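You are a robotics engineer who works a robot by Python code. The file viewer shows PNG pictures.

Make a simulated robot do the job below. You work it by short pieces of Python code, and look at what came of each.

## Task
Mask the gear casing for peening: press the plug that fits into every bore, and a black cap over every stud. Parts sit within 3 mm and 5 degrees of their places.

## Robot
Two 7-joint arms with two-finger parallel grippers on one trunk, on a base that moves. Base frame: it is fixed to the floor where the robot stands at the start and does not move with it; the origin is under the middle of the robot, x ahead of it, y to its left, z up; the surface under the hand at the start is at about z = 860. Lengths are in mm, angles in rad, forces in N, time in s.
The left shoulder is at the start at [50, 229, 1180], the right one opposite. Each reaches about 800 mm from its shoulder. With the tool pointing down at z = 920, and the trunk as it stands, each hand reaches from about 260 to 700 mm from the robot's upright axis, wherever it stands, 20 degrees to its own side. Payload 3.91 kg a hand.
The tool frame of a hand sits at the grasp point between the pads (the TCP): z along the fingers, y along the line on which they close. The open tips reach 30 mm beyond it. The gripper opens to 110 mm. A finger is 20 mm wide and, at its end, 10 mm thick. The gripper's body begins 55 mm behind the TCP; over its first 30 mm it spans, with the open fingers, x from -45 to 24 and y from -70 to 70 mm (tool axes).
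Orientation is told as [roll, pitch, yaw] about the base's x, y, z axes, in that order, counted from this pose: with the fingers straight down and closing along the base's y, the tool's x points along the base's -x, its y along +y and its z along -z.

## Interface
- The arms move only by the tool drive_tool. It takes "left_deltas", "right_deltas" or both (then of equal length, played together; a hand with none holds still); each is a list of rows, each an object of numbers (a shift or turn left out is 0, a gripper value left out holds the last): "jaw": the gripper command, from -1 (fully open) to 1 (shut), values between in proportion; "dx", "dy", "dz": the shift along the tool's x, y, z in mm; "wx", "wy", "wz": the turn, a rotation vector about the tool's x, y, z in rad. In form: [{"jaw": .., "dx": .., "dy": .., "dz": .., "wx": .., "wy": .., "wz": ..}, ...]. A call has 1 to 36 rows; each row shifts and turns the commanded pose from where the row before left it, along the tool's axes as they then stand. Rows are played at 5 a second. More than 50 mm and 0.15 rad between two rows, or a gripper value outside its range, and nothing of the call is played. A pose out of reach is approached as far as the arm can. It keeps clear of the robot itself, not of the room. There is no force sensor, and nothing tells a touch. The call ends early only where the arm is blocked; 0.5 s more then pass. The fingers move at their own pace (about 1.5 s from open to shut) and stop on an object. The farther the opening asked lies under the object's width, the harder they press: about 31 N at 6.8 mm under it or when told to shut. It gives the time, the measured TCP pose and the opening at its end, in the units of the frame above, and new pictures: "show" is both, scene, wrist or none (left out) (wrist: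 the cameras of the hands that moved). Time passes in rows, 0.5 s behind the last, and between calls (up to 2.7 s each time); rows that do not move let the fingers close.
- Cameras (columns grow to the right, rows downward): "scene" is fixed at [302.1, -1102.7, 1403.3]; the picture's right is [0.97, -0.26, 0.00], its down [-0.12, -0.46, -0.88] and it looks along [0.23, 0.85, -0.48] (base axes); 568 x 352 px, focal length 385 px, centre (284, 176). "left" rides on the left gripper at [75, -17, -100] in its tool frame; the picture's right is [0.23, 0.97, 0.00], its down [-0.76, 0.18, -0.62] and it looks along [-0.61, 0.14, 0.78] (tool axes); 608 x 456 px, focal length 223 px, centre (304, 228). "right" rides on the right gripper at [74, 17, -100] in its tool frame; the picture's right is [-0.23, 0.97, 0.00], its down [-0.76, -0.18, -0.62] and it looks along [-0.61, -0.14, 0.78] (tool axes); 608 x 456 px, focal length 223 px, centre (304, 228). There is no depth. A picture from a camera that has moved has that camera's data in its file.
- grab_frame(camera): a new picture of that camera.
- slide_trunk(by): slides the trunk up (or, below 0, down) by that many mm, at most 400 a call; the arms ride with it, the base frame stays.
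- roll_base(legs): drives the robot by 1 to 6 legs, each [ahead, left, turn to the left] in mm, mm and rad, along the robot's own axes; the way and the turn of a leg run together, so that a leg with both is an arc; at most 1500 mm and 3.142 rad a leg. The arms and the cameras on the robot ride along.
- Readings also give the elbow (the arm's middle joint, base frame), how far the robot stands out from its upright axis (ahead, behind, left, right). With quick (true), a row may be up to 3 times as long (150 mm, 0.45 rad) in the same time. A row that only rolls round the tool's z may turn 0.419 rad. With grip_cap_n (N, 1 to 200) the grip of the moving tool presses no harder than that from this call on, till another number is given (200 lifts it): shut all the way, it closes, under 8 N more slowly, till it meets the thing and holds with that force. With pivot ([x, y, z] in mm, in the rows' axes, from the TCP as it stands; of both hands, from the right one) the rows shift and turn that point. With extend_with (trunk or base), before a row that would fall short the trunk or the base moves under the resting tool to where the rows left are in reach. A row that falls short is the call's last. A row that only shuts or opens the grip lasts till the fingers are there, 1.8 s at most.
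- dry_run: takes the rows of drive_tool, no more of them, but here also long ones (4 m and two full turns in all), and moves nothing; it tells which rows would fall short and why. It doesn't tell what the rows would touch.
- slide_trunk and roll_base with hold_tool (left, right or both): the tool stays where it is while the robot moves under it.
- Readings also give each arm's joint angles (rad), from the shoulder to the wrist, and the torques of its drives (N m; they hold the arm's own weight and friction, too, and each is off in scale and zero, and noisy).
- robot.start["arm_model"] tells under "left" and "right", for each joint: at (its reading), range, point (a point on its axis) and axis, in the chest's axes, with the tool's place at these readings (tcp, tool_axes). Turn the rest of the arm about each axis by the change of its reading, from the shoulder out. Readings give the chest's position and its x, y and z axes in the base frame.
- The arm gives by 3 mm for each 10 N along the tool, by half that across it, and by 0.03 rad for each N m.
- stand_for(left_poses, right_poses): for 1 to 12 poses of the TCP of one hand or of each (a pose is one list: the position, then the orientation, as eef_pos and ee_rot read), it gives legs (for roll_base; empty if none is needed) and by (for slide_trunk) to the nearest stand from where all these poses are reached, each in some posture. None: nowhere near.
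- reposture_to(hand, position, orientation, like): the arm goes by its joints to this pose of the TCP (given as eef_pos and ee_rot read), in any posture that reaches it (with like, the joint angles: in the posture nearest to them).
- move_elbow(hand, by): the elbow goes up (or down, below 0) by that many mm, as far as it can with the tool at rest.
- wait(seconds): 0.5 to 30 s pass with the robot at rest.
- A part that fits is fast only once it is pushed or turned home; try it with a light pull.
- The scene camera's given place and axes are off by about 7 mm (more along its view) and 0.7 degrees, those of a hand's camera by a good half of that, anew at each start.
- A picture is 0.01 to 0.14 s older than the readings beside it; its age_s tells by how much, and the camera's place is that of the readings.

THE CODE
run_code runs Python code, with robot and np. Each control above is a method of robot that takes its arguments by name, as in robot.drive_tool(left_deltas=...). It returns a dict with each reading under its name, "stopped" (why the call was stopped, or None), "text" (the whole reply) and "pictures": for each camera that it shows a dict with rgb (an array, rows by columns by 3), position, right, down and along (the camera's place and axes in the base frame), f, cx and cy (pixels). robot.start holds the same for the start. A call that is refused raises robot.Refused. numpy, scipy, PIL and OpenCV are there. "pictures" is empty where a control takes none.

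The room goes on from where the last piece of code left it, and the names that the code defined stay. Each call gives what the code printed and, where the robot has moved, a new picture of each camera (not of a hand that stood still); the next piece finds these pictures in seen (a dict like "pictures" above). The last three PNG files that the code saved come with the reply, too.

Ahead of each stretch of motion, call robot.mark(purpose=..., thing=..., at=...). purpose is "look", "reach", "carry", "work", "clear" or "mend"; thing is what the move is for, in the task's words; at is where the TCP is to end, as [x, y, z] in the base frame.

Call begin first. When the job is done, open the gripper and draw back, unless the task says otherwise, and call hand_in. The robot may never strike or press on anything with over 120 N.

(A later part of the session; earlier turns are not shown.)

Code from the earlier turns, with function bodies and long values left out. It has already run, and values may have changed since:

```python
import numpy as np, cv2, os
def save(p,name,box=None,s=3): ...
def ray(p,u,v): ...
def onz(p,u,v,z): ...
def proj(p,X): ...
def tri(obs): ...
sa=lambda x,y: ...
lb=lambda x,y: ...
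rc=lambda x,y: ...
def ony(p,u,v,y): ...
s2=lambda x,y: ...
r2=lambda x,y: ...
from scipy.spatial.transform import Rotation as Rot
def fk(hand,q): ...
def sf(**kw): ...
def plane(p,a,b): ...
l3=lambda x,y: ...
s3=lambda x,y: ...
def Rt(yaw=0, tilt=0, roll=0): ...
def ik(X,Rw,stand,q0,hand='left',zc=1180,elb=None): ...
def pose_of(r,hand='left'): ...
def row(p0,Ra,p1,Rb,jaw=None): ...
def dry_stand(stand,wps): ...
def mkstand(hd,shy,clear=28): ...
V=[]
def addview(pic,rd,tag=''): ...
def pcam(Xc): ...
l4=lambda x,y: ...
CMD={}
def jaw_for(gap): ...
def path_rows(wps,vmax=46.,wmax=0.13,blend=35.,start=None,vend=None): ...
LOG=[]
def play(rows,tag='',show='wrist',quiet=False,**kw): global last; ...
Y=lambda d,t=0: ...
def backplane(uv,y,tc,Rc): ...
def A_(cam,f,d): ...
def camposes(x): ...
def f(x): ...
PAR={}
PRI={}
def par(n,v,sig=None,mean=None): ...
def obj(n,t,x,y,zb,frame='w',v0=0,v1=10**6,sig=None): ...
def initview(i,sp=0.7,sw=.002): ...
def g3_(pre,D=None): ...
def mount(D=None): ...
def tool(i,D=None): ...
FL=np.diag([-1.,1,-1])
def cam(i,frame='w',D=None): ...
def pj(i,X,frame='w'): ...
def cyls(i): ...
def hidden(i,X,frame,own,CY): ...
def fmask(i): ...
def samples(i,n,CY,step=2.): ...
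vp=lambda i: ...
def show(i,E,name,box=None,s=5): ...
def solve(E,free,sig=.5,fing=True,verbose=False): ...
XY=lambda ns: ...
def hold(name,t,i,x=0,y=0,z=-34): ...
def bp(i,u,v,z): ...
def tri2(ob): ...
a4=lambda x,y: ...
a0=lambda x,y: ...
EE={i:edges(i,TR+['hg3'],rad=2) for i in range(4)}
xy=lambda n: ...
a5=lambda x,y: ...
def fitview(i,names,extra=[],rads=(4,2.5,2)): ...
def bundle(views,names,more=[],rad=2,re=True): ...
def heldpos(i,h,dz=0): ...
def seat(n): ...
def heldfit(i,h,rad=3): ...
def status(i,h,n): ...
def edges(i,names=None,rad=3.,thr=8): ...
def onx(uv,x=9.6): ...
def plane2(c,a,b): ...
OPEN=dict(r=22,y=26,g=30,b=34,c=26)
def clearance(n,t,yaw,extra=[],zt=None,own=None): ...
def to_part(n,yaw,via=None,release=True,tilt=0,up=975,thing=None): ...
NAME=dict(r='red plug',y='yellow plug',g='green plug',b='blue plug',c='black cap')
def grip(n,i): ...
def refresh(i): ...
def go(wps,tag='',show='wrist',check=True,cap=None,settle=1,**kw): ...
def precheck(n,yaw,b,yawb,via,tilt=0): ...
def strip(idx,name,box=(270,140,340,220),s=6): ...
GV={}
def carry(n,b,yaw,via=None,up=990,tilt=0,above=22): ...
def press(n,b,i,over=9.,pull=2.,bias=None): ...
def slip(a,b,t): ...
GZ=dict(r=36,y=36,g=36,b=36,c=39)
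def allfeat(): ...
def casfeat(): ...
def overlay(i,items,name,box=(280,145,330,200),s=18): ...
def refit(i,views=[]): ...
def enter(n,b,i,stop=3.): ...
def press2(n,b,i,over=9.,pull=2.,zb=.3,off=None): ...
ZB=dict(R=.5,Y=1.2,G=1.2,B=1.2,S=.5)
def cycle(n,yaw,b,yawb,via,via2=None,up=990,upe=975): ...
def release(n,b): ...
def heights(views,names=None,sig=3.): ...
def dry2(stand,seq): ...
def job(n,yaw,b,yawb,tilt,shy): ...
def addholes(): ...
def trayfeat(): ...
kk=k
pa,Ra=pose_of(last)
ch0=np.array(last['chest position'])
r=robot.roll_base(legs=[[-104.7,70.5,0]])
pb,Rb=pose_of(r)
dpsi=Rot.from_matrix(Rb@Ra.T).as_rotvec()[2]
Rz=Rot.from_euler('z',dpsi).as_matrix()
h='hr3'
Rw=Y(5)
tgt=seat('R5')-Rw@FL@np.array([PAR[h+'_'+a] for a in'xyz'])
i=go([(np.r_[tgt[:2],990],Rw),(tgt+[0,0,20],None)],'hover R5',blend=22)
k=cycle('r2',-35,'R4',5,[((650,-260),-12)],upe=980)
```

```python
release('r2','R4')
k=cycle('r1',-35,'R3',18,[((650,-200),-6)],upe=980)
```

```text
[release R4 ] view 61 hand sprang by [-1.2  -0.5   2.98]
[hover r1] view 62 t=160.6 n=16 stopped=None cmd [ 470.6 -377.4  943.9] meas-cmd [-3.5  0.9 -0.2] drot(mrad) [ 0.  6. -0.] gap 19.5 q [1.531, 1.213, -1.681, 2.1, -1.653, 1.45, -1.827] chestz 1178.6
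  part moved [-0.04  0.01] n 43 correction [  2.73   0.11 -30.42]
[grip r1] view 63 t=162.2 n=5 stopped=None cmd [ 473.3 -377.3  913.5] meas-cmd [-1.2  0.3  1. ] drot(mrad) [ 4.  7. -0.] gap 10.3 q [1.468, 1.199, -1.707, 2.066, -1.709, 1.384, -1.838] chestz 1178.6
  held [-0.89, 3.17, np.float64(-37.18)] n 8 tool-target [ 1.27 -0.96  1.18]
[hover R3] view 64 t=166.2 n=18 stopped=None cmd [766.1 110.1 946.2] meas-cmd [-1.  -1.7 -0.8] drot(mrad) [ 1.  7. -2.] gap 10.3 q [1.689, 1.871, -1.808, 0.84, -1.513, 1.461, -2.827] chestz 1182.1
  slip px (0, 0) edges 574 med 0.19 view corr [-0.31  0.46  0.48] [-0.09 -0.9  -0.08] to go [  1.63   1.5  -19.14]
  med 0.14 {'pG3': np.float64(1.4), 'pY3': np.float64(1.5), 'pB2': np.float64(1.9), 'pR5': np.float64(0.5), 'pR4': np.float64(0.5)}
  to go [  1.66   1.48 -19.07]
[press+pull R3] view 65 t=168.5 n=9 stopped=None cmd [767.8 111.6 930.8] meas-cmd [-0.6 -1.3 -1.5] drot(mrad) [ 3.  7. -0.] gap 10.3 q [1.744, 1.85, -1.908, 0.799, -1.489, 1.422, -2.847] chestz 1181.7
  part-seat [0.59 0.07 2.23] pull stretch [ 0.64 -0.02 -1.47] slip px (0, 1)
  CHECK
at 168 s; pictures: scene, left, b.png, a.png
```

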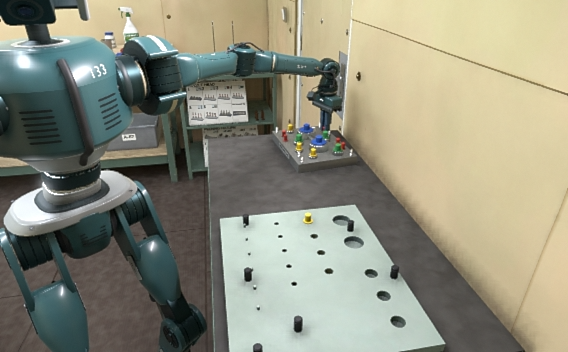

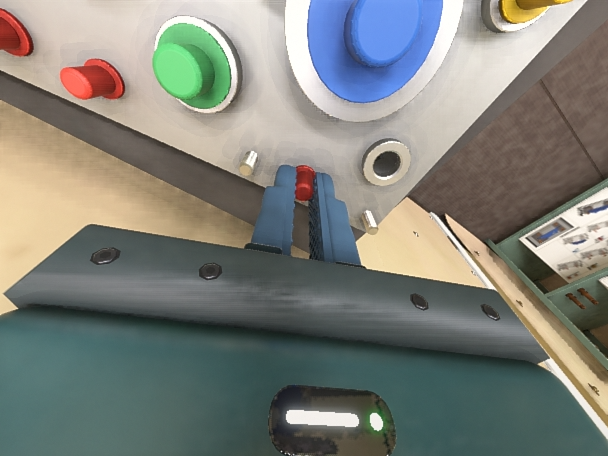

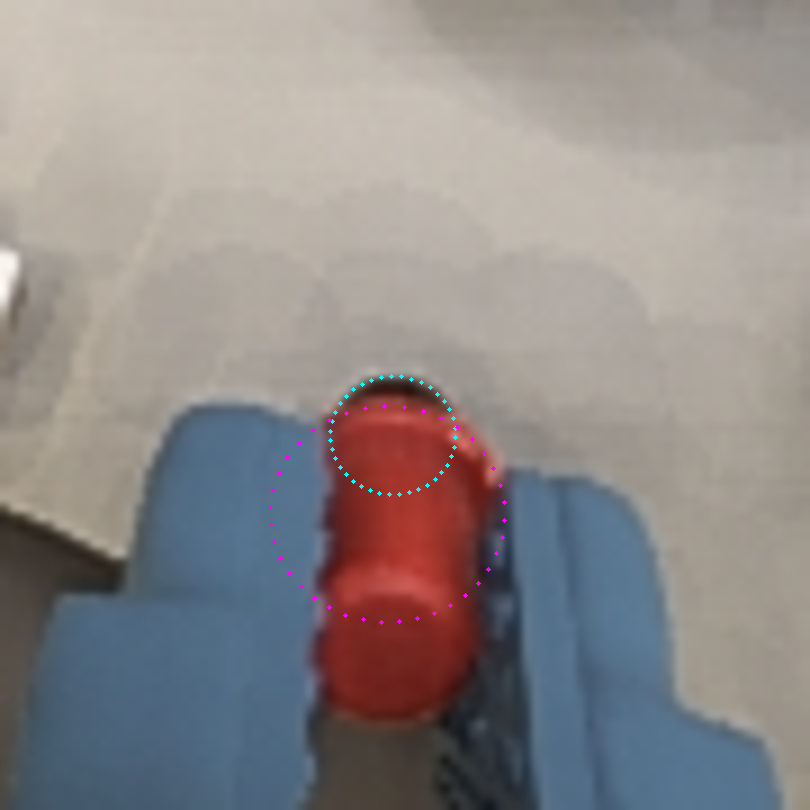

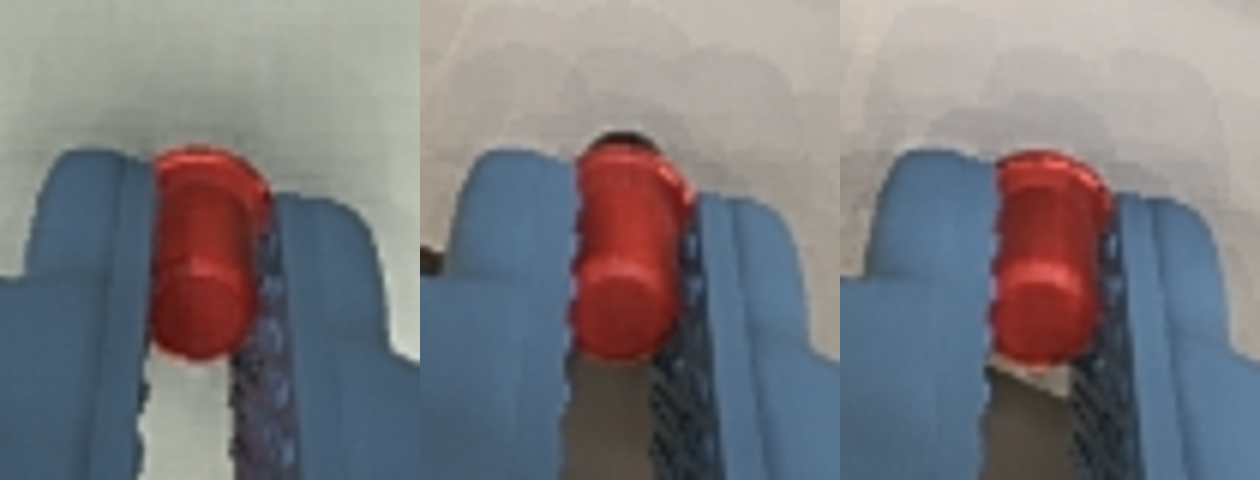

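```python
for v_ in(62,63,64,65):print(v_,len(EE[v_]),np.median([abs(e['r']) for e in EE[v_]]).round(2),tool(v_)[0],tool(v_)[0]-V[v_]['cp'],V[v_]['p0']-V[v_]['cp'],g3_(f'v{v_}w')*1000)
PRI['hr1_y']=(-.15,.1)
for v_ in(63,64,65):
    PAR['hr1_x'],PAR['hr1_y']=-1.2,-.15
    for r_ in(3,2):
        E=edges(v_,['hr1'],rad=r_);solve(E,XY(['hr1']),fing=False)
    print(v_,xy('hr1'),len(E),[round(e['r'],1) for e in E])
print([ (l[0],l[2]['left_joint torques']) for l in LOG[-7:]])
show(63,EE[63],'a.png');show(65,EE[65],'b.png');strip([55,60,65],'c.png',(280,150,330,215),9)
```

```text
62 183 0.12 [ 467.8  -377.49  944.29] [-2.76 -0.09  0.42] [-2.75  0.57  0.21] [ 0.75 -4.18  1.12]
63 94 0.19 [ 471.79 -378.34  915.06] [-1.5  -1.05  1.6 ] [-0.74 -0.22  1.64] [-3.86 -1.64  1.91]
64 574 0.14 [764.74 108.57 945.26] [-1.4  -1.51 -0.93] [-1.11 -2.   -1.34] [-0.28  0.21 -0.48]
65 551 0.15 [767.04 110.03 928.42] [-0.77 -1.53 -2.4 ] [-0.63 -2.12 -1.85] [ 0.22  0.76 -1.9 ]
63 [-1.42 -0.15] 9 [np.float64(-0.0), np.float64(0.1), np.float64(0.0), np.float64(0.1), np.float64(0.2), np.float64(0.1), np.float64(0.5), np.float64(0.1), np.float64(-0.0)]
64 [-2.27 -0.18] 10 [np.float64(-1.0), np.float64(-0.5), np.float64(0.9), np.float64(1.0), np.float64(0.1), np.float64(-0.5), np.float64(-1.0), np.float64(-1.0), np.float64(-0.9), np.float64(-1.1)]
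65 [-1.01 -0.14] 9 [np.float64(0.1), np.float64(-0.3), np.float64(0.0), np.float64(0.1), np.float64(0.0), np.float64(0.0), np.float64(0.0), np.float64(-0.0), np.float64(0.1)]
[('hover R4', [0.58, -1.87, 3.82, 0.41, 0.16, -0.09, -0.02]), ('press+pull R4', [1.0, -0.81, 5.24, 0.75, 0.51, 0.96, -0.02]), ('release R4', [1.13, -1.36, 4.0, 0.0, 0.14, 0.13, -0.02]), ('hover r1', [6.25, 0.73, 4.77, 1.52, 0.1, -0.08, 0.03]), ('grip r1', [5.66, 0.53, 4.31, 1.56, 0.05, 0.0, 0.08]), ('hover R3', [-1.1, -2.21, 3.32, 0.74, 0.03, -0.12, 0.1]), ('press+pull R3', [-0.54, -3.67, 3.87, 0.98, 0.39, -0.01, -0.01])]
at 168 s; pictures: a.png, b.png, c.png
```

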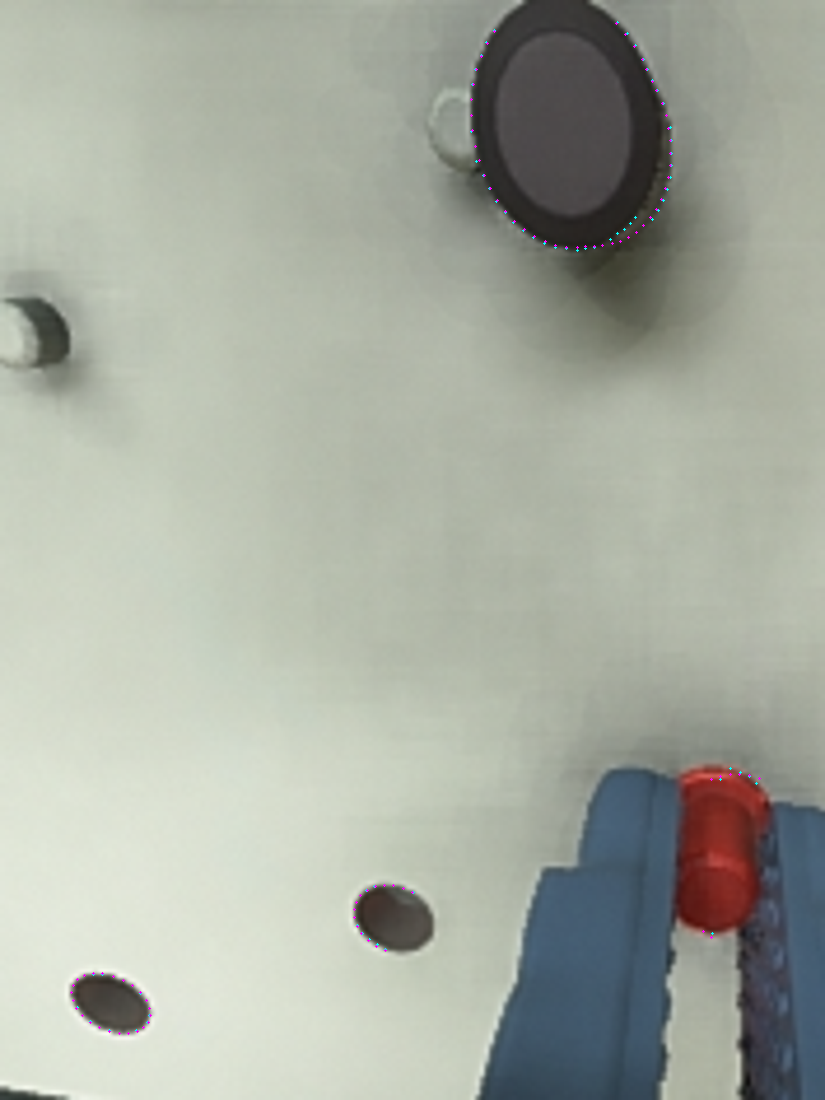

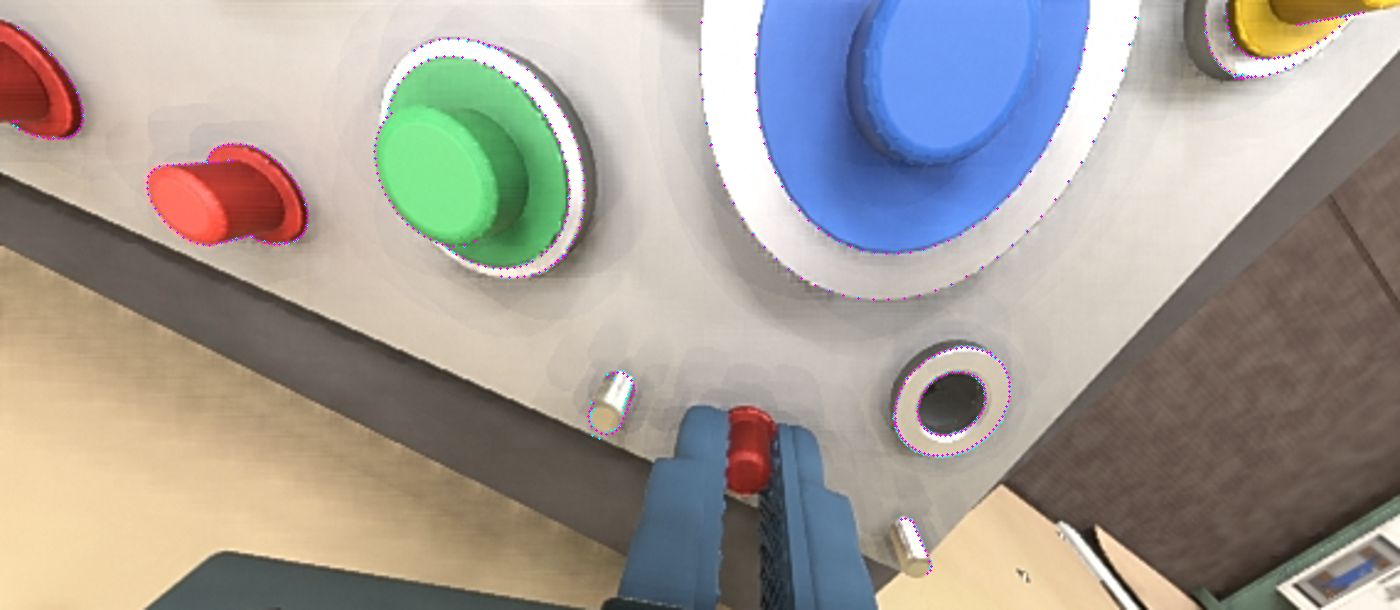

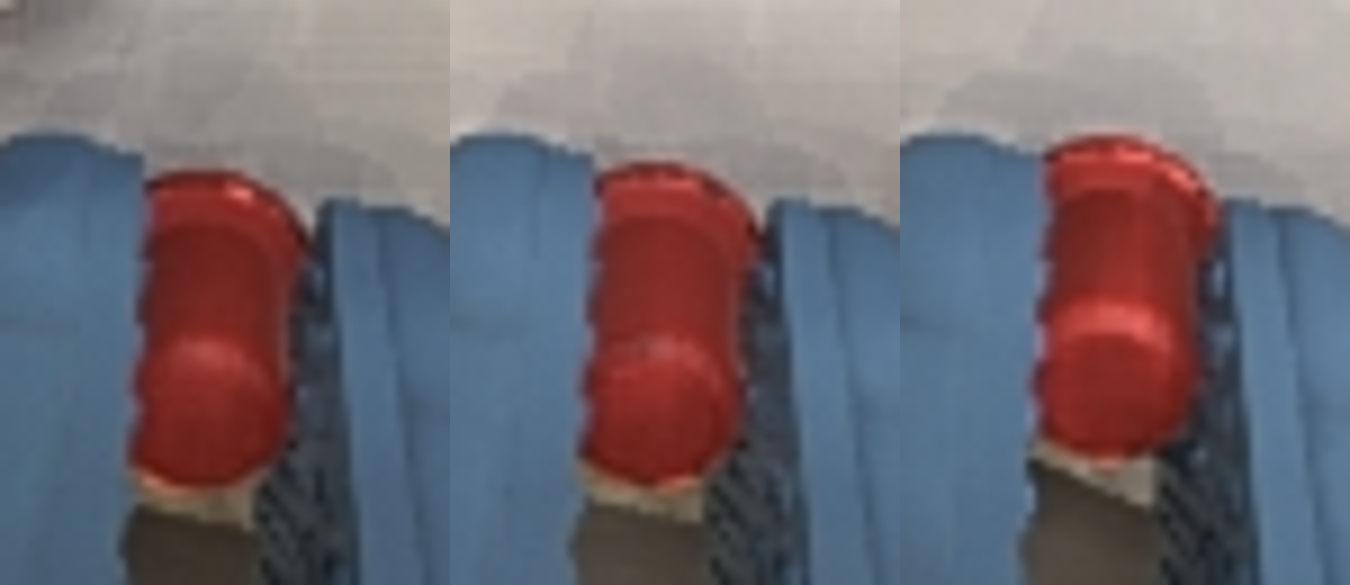

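```python
PAR['hr1_x'],PAR['hr1_y']=-1.2,-.15
j=play([dict(dz=-2.5)],'pull more R3');fitview(j,casfeat())
print(tool(j)[0]-tool(65)[0],tool(j)[0]-CMD['p'],heldpos(j,'hr1')-seat('R3'),slip(65,j,'r'))
strip([64,65,j],'c.png',(280,150,330,215),9)
```

```text
[pull more R3] view 66 t=168.9 n=1 stopped=None cmd [767.8 111.6 933.3] meas-cmd [-0.9 -1.3 -2.8] drot(mrad) [-0.  7. -2.] gap 10.3 q [1.74, 1.852, -1.895, 0.801, -1.492, 1.429, -2.848] chestz 1181.9
[0.03 0.05 2.63] [-0.74 -1.48 -2.27] [ 0.36 -0.21  4.87] (0, 0)
at 169 s; pictures: scene, c.png
```

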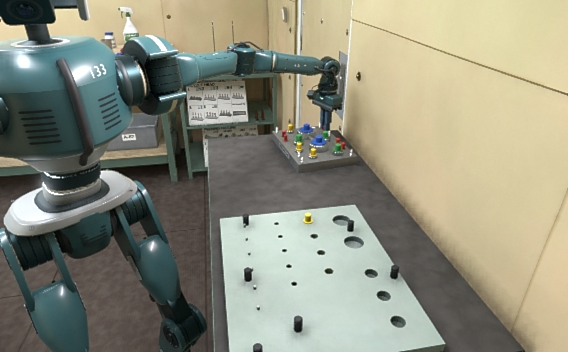

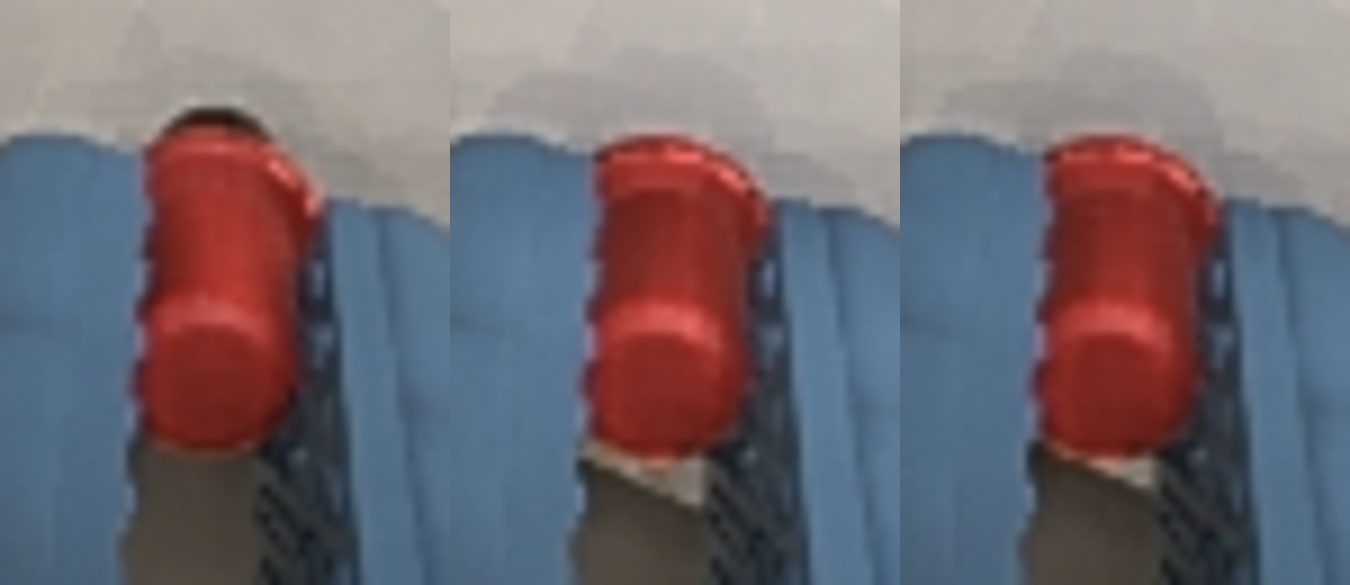

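```python
def fkw(rd):
    t,_,_=fk('left',np.array(rd['left_joint angles']));A=np.array(rd['chest axes']).T
    return t
for a,b in zip(LOG[:-1],LOG[1:]):
    if b[0].startswith('release'):
        ra,rb=a[2],b[2]
        print(b[0],'reading dz',round(rb['left_eef_pos'][2]-ra['left_eef_pos'][2],1),'fk dz',round(fkw(rb)[2]-fkw(ra)[2],1),'chest dz',round(rb['chest position'][2]-ra['chest position'][2],1),'elbow dz',round(rb['left_elbow'][2]-ra['left_elbow'][2],1),'dtau',np.round(np.array(rb['left_joint torques'])-ra['left_joint torques'],1),'rel-cmd',round(rb['left_eef_pos'][2]-b[1][2],1))
print(np.round(fkw(LOG[-1][2])-fkw(LOG[-2][2]),1))
```

```text
release G1 reading dz 1.1 fk dz 1.0 chest dz -0.4 elbow dz 3.3 dtau [ 0.2 -1.1 -0.3 -0.7  0.2 -0.4 -0.1] rel-cmd -2.5
release G2 reading dz 3.2 fk dz 1.8 chest dz 0.5 elbow dz 2.5 dtau [-0.7  1.1 -0.4 -0.9 -0.3  0.1 -0.1] rel-cmd 0.6
release G3 reading dz 0.4 fk dz -0.5 chest dz 0.3 elbow dz 0.9 dtau [ 0.6 -1.3  0.7  0.3  0.1 -0.5 -0. ] rel-cmd -1.2
release Y1 reading dz 3.1 fk dz 1.3 chest dz 0.5 elbow dz -0.9 dtau [-0.4  0.7 -2.  -1.   0.2  0.7 -0. ] rel-cmd 0.3
release Y2 reading dz 3.8 fk dz 2.3 chest dz 2.1 elbow dz 6.2 dtau [-0.4 -0.  -1.7 -0.3  0.2  0.3  0. ] rel-cmd -0.5
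release Y3 reading dz 3.3 fk dz 1.2 chest dz 0.5 elbow dz 0.5 dtau [ 0.2 -0.2 -1.1  0.4  0.1  0.5  0.1] rel-cmd 0.7
release R1 reading dz 2.1 fk dz 1.1 chest dz 0.4 elbow dz 4.3 dtau [-0.6  1.8 -1.4 -0.4 -0.1  1.4  0. ] rel-cmd 0.2
release R2 reading dz 2.7 fk dz 2.0 chest dz 0.5 elbow dz 1.5 dtau [-0.4  1.1 -0.6 -0.5 -0.3 -0.2 -0. ] rel-cmd -0.1
release B1 reading dz -0.6 fk dz -0.0 chest dz 0.4 elbow dz 2.9 dtau [ 0.5  0.1  0.2  1.1  0.2  0.4 -0. ] rel-cmd -1.6
release B2 reading dz 4.4 fk dz 2.4 chest dz -1.0 elbow dz 1.8 dtau [-0.2  1.  -1.5 -0.3 -0.1  0.4  0. ] rel-cmd 0.1
release R5 reading dz 3.2 fk dz 2.0 chest dz 0.5 elbow dz -1.4 dtau [-0.3  0.2 -1.9  0.9  0.2  0.6  0.1] rel-cmd -1.3
release R4 reading dz 4.9 fk dz 1.7 chest dz 1.1 elbow dz -0.2 dtau [ 0.1 -0.6 -1.2 -0.8 -0.4 -0.8  0. ] rel-cmd -0.8
[ 0.1 -0.2  2.3]
at 169 s; pictures: none, as the robot has not moved
```

```python
robot.mark(purpose='mend',thing='red plug',at=[766.5,110.2,926.8])
i=go([(CMD['p']+[-.3,.2,13],None)],'lift clear R3',vmax=14)
fitview(i,casfeat());print('to go',seat('R3')-heldpos(i,'hr1'),tool(i)[0]-CMD['p'],slip(66,i,'r'))
overlay(i,[(seat('R3'),5,(0,255,255)),(heldpos(i,'hr1'),8.3,(255,0,255))],'b.png')
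GV['r1']=66
k=press('r1','R3',i,over=10.,pull=3.5,bias=np.array([0,0,.6]));print(V[k]['ok'])
```

```text
[lift clear R3] view 67 t=170.0 n=4 stopped=None cmd [767.5 111.8 946.3] meas-cmd [-1.6 -1.7 -2.5] drot(mrad) [-1.  5. -3.] gap 10.3 q [1.714, 1.866, -1.82, 0.82, -1.524, 1.464, -2.84] chestz 1181.9
to go [  0.72  -0.37 -18.22] [-1.59 -1.1  -1.91] (0, 0)
[press+pull R3] view 68 t=172.2 n=9 stopped=None cmd [768.2 111.4 932.2] meas-cmd [-1.  -2.4 -2.8] drot(mrad) [ 2.  4. -3.] gap 10.3 q [1.712, 1.854, -1.89, 0.808, -1.475, 1.415, -2.845] chestz 1181.7
  part-seat [-0.01 -0.26  4.05] pull stretch [-0.06 -0.31 -0.05] slip px (0, 0)
False
at 172 s; pictures: scene, b.png, a.png
```

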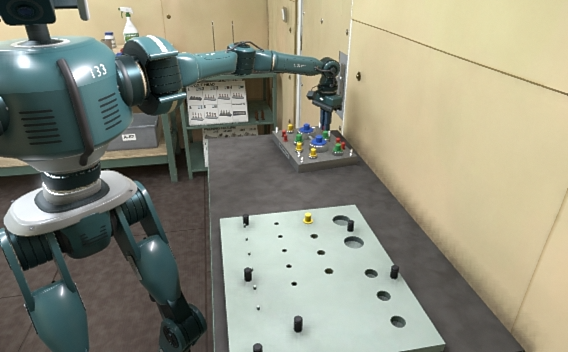

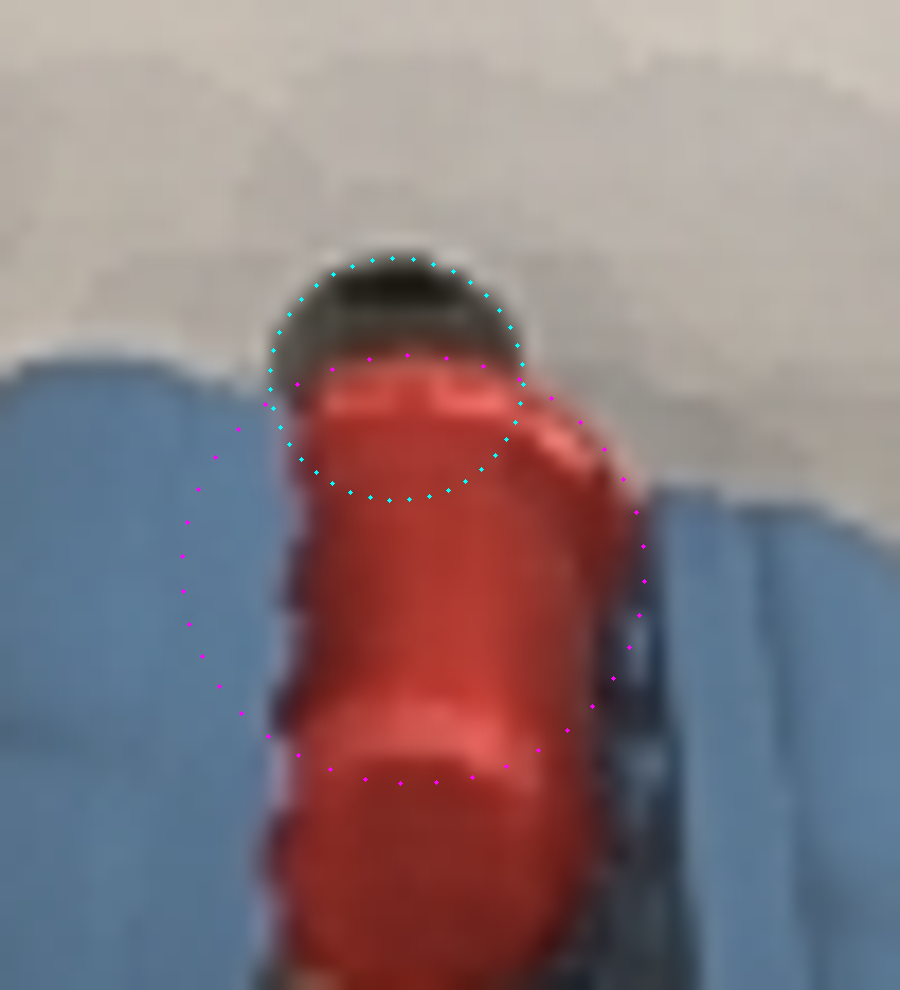

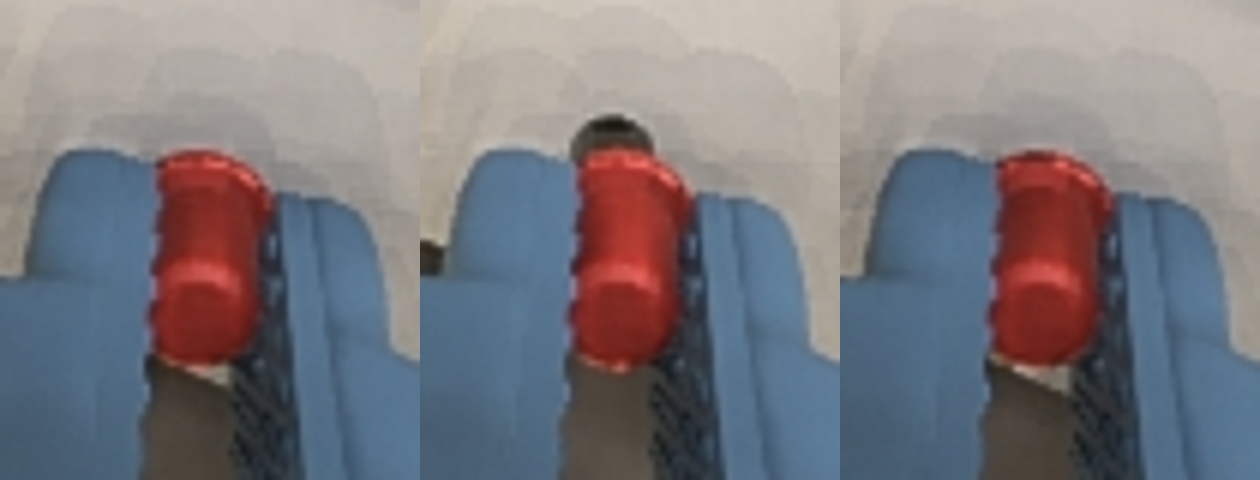

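```python
i=go([(CMD['p']+[0,.2,14],None)],'lift clear R3',vmax=14)
fitview(i,casfeat());d=seat('R3')-heldpos(i,'hr1');offR3=tool(i)[0]-CMD['p'];print('to go',d,offR3)
def pressonly(n,b,i,over=10.,zb=.6):
    t=n[0];h='h'+n;d=seat(b)+[0,0,zb]-heldpos(i,h);p0=CMD['p'].copy();off=tool(i)[0]-p0
    assert np.hypot(*d[:2])<5
    robot.mark(purpose='work',thing=NAME[t],at=(tool(i)[0]+d).round(1).tolist())
    W=[p0+[d[0],d[1],-3]];L_=-d[2]-3;m=int(np.ceil(L_/7))
    W+=[p0+[d[0],d[1],-3-L_*(k+1)/m] for k in range(m)]+[p0+d-[0,0,z] for z in(over*.55,over)]
    rows=[];pp=p0
    for w in W:rows.append(row(pp,CMD['R'],w,CMD['R']));pp=w
    k=play(rows,'press '+b);fitview(k,casfeat())
    print('  part-seat',(heldpos(k,h)-seat(b)).round(2),'give',(tool(k)[0]-CMD['p']-off).round(2),'slip px',slip(GV[n],k,t),'tau',last['left_joint torques']);V[k]['off']=off
    return k
k=pressonly('r1','R3',i,over=11)
strip([68,i,k],'c.png',(280,150,330,215),9)
```

```text
[lift clear R3] view 69 t=173.2 n=4 stopped=None cmd [768.2 111.6 946.2] meas-cmd [-0.8 -2.1 -1.6] drot(mrad) [-1.  5. -5.] gap 10.3 q [1.686, 1.859, -1.815, 0.813, -1.503, 1.457, -2.843] chestz 1181.9
to go [ -0.49   0.26 -18.53] [-1.1  -1.58 -1.48]
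[press R3] view 70 t=174.7 n=6 stopped=None cmd [767.7 111.9 917.3] meas-cmd [-0.5 -2.5  6.6] drot(mrad) [ 1.  1. -1.] gap 10.4 q [1.705, 1.841, -1.913, 0.787, -1.445, 1.398, -2.857] chestz 1177.7
  part-seat [ 0.13 -0.   -1.72] give [-0.06  0.    8.69] slip px (0, 1) tau [-1.18, -1.67, 0.59, 1.97, 0.55, 0.15, 0.14]
at 175 s; pictures: scene, left, c.png
```

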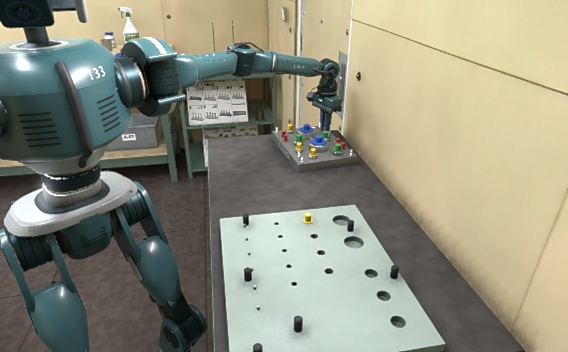

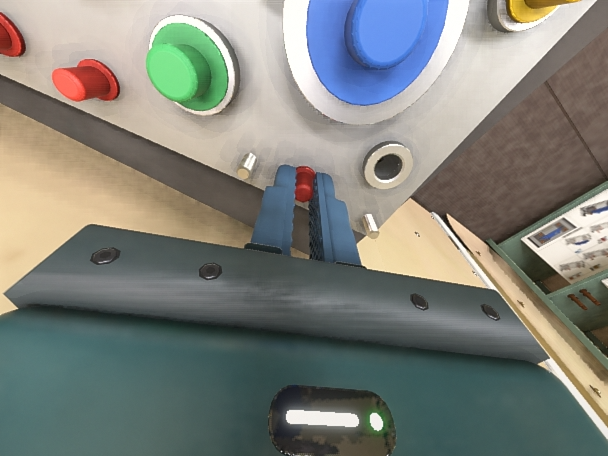

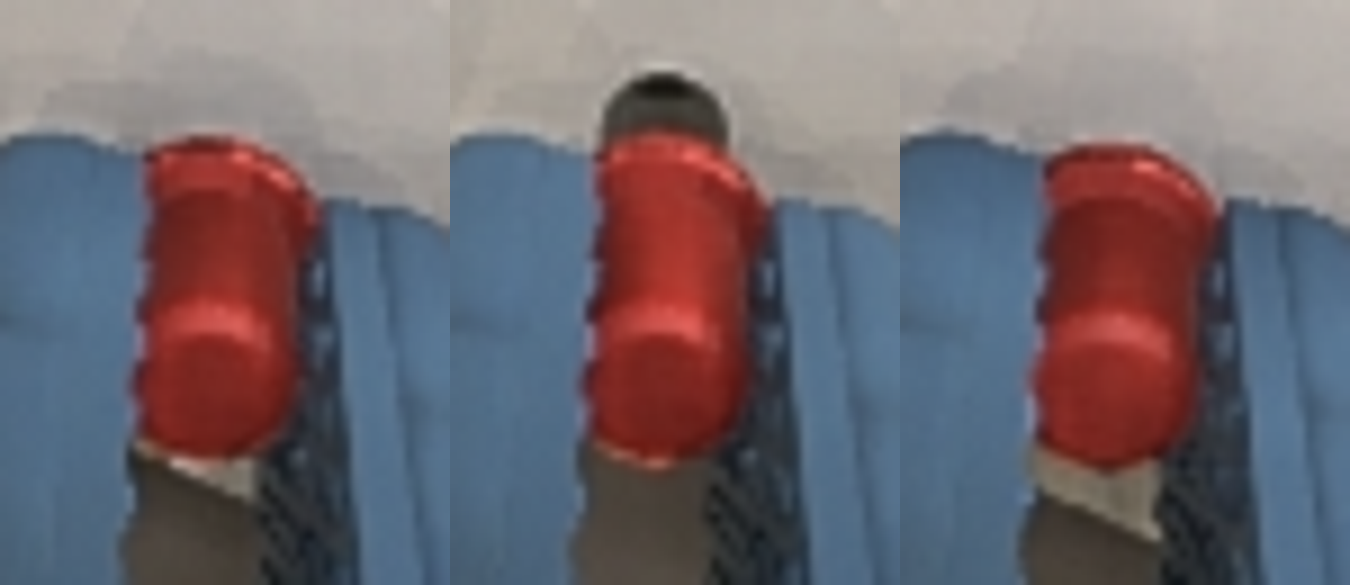

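```python
def pull(n,b,k,amount=1.7):
    give=(tool(k)[0]-CMD['p']-V[k]['off'])[2];u=CMD['R'].T@[0,0,1.]
    j=play([dict(dx=float(u[0]*a),dy=float(u[1]*a),dz=float(u[2]*a)) for a in(give*.7,give*.3+amount)],'pull '+b);fitview(j,casfeat())
    rise=(tool(j)[0]-tool(k)[0])[2];print('  hand rose by',round(rise,2),'slip',slip(k,j,n[0]));V[j]['ok']=rise<.5
    return j
j=pull('r1','R3',k)
strip([i,k,j],'c.png',(280,150,330,215),9)
```

```text
[pull R3] view 71 t=175.4 n=2 stopped=None cmd [767.7 111.9 927.7] meas-cmd [-0.4 -2.5 -3.8] drot(mrad) [-1.  5. -0.] gap 10.3 q [1.689, 1.854, -1.885, 0.808, -1.456, 1.407, -2.847] chestz 1175.7
  hand rose by -0.09 slip (0, 0)
at 175 s; pictures: scene, c.png
```

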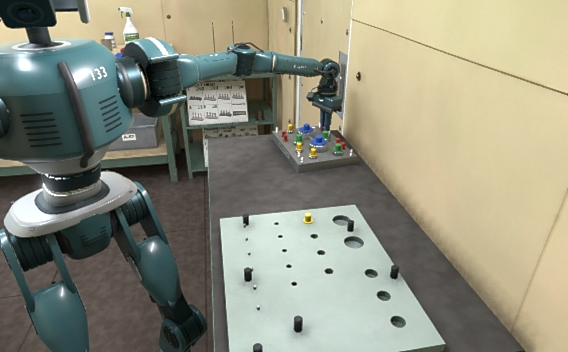

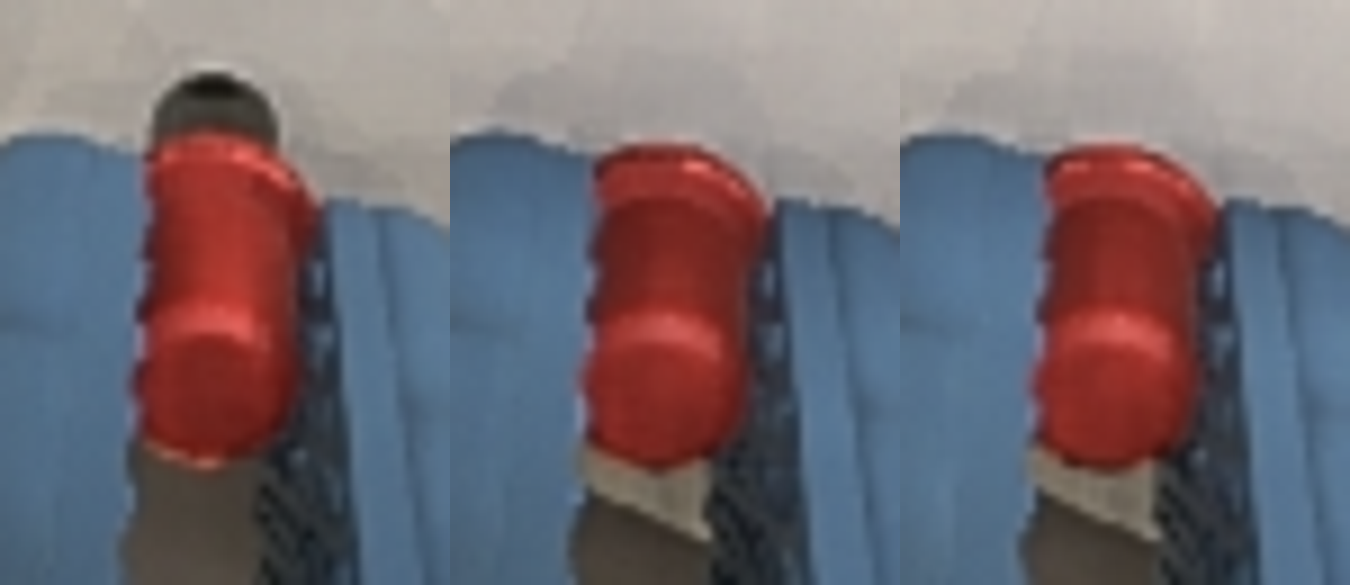

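```python
k=release('r1','R3')
print(tool(k)[0]-CMD['p'],last['chest position'])
heights([65,67,69,71,k])
save(V[k],'a.png',(220,110,400,260),7)
```

```text
[release R3 ] view 72 hand sprang by [ 0.63 -0.15  2.21]
[-0.41 -1.68 -1.06] [22.8, -202.2, 1176.2]
{'pG3': (1.36, 0.1), 'pY3': (1.37, 0.21), 'pB2': (1.81, 0.11), 'pR5': (0.54, 0.18), 'pR4': (0.56, 0.14), 'pR3': (0.24, 0.31)}
at 176 s; pictures: scene, left, a.png
```

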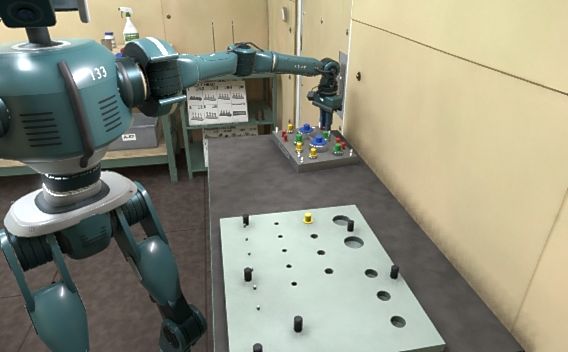

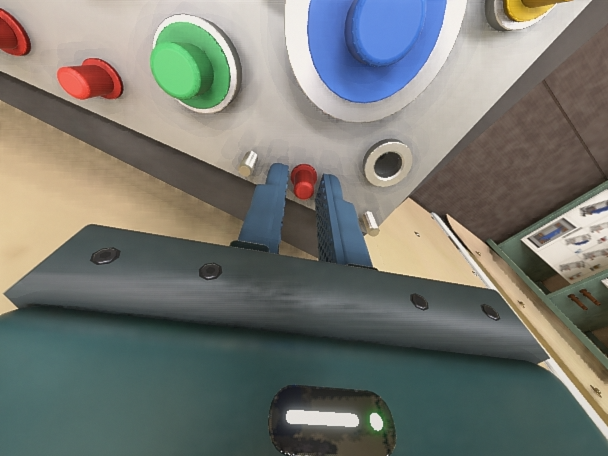

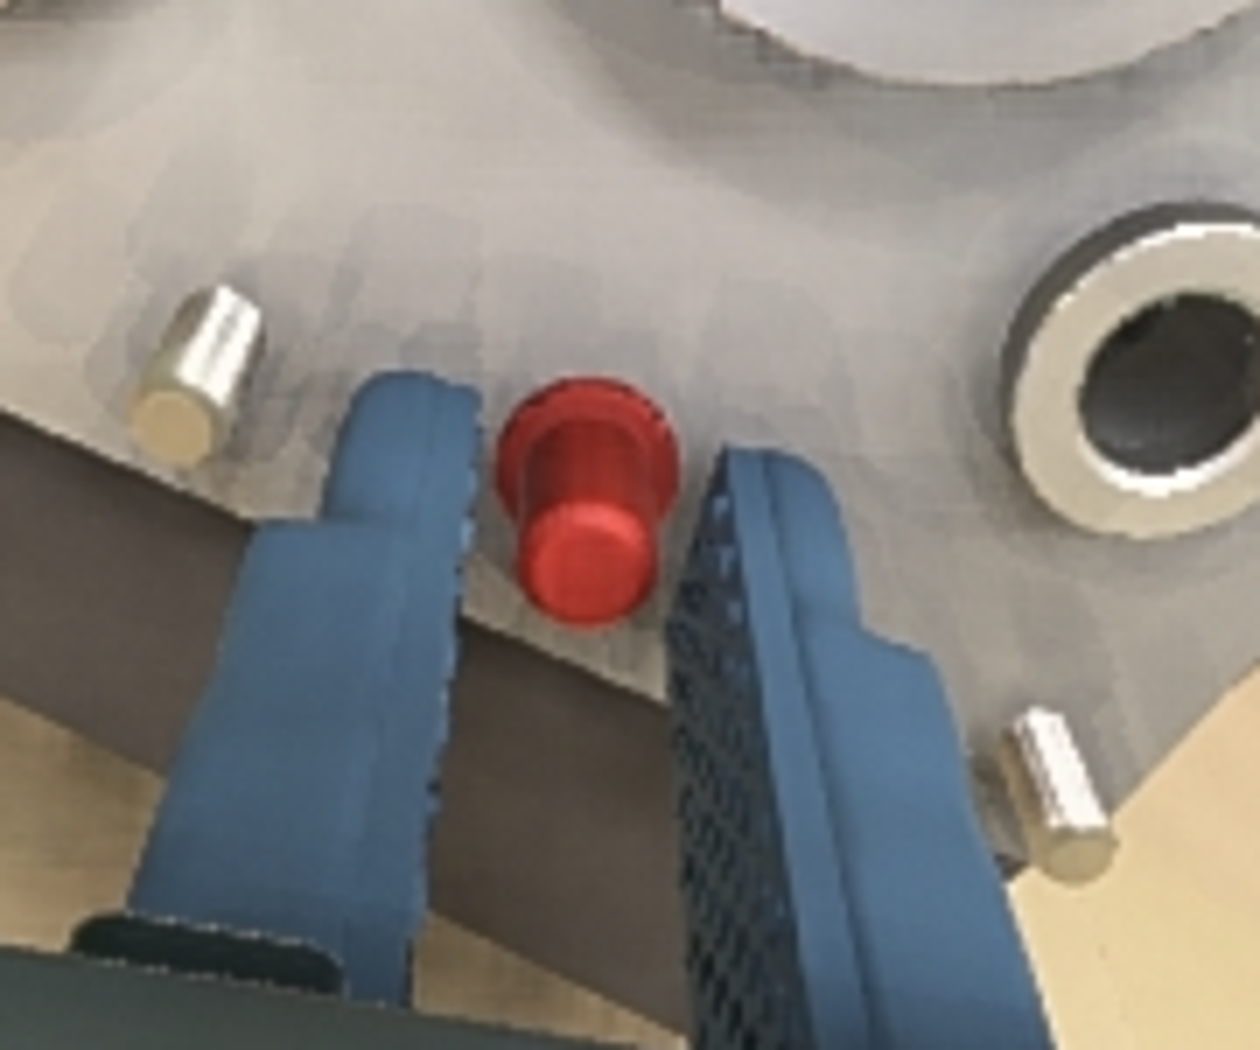

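```python
def retry_pull(b,yaw,up,amount=2.2):
    t=b[0].lower() if b[0]!='S' else 'c';tgt=np.r_[xy(b),PAR['p'+b+'_z']+GZ[t]];off=tool(len(V)-1)[0]-CMD['p'];j=jaw_for(OPEN[t])
    robot.mark(purpose='reach',thing=NAME[t],at=tgt.round(1).tolist());c=tgt-off
    i=go([(np.r_[CMD['p'][:2],up],None,None),(np.r_[c[:2],up],Y(yaw),j),(c,None,j)],'around '+b,blend=14,vmax=34)
    fitview(i,casfeat());d=tgt-tool(i)[0];print('  correction',d.round(2));assert np.hypot(*d[:2])<4
    robot.mark(purpose='work',thing=NAME[t],at=tgt.round(1).tolist());d[2]=0
    k=play([row(CMD['p'],CMD['R'],CMD['p']+d,CMD['R']),dict(jaw=1.)],'regrip '+b)
    fs=[c for c in casfeat() if c not in('p'+b,b)];fitview(k,fs)
    m=play([dict(dz=-amount)],'pull '+b);fitview(m,fs)
    print('  hand rose by',(tool(m)[0]-tool(k)[0]).round(2),'slip',slip(k,m,t),'tool-target',(tool(k)[0]-tgt).round(2));strip([i,k,m],'a.png');return k,m
def letgo(b):
    t=b[0].lower() if b[0]!='S' else 'c';robot.mark(purpose='clear',thing=NAME[t],at=CMD['p'].round(1).tolist());a=len(V)-1
    k=play([dict(jaw=jaw_for(OPEN[t]))],'let go '+b,quiet=True);fs=[c for c in casfeat() if c not in('p'+b,b)];fitview(k,fs);print('  sprang',(tool(k)[0]-tool(a)[0]).round(2))
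k,m=retry_pull('G3',18,972)
```

```text
[around G3] view 73 t=178.0 n=8 stopped=None cmd [741.7  41.  938.6] meas-cmd [-3.2 -1.8 -1.1] drot(mrad) [-2.  3. -2.] gap 30.0 q [1.679, 1.953, -1.798, 1.213, -1.564, 1.44, -2.536] chestz 1182.0
  correction [ 2.26  0.11 -0.18]
[regrip G3] view 74 t=178.9 n=2 stopped=None cmd [743.9  41.2 938.6] meas-cmd [-0.7 -1.4 -1.4] drot(mrad) [-2.  3. -2.] gap 15.8 q [1.679, 1.943, -1.801, 1.192, -1.559, 1.438, -2.545] chestz 1182.0
[pull G3] view 75 t=179.3 n=1 stopped=None cmd [743.9  41.2 940.8] meas-cmd [-0.7 -1.3 -3.6] drot(mrad) [-2.  4. -2.] gap 15.8 q [1.679, 1.943, -1.799, 1.194, -1.559, 1.44, -2.545] chestz 1181.9
  hand rose by [ 0.03  0.03 -0.  ] slip (0, 0) tool-target [0.92 0.26 0.03]
at 179 s; pictures: scene, left, a.png
```

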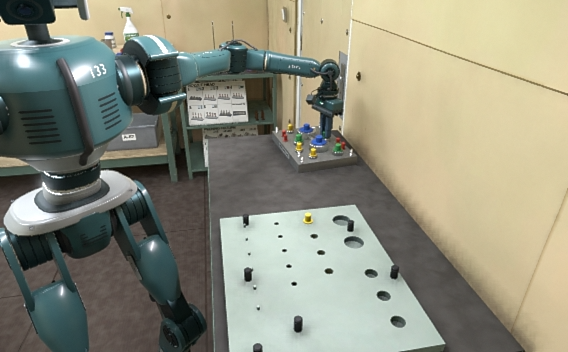

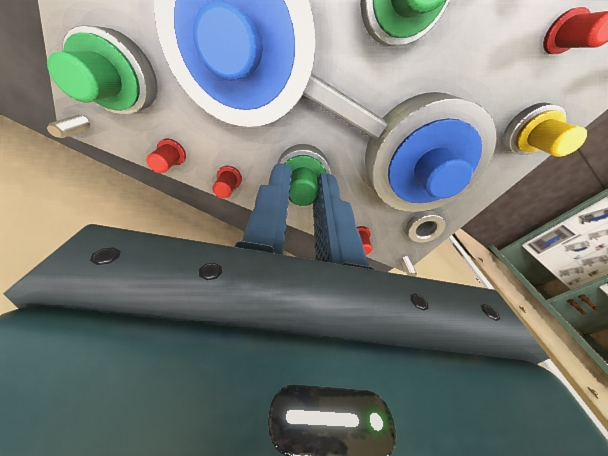

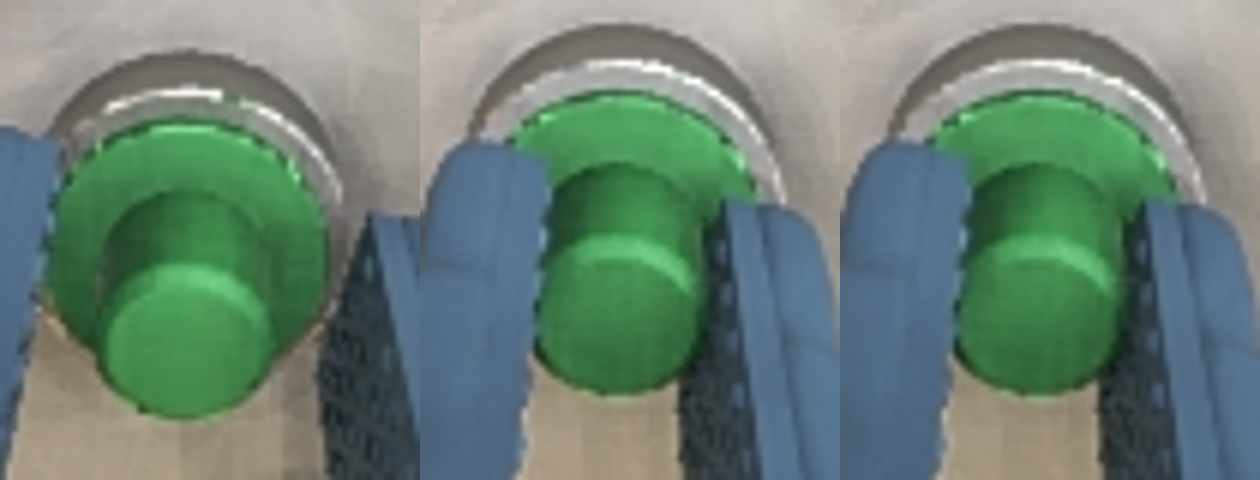

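```python
letgo('G3')
k,m=retry_pull('B1',10,980)
```

```text
sprang [0.2  0.01 2.24]
[around B1] view 77 t=182.1 n=8 stopped=None cmd [700.2 -16.8 948.7] meas-cmd [-3.2 -3.  -0.9] drot(mrad) [1. 3. 3.] gap 34.6 q [1.646, 2.019, -1.733, 1.536, -1.6, 1.48, -2.414] chestz 1180.0
  correction [ 1.81  0.95 -0.12]
[regrip B1] view 78 t=183.0 n=2 stopped=None cmd [702.  -15.9 948.7] meas-cmd [-2.6 -2.6 -0.5] drot(mrad) [ 2.  4. -2.] gap 20.5 q [1.646, 2.012, -1.733, 1.518, -1.597, 1.478, -2.426] chestz 1180.0
[pull B1] view 79 t=183.4 n=1 stopped=None cmd [702.  -15.9 950.9] meas-cmd [-2.6 -2.6 -2.7] drot(mrad) [ 2.  5. -2.] gap 20.5 q [1.644, 2.014, -1.731, 1.52, -1.597, 1.48, -2.426] chestz 1179.9
  hand rose by [0.02 0.   0.01] slip (0, 0) tool-target [1.25 0.16 0.17]
at 183 s; pictures: scene, left, a.png
```

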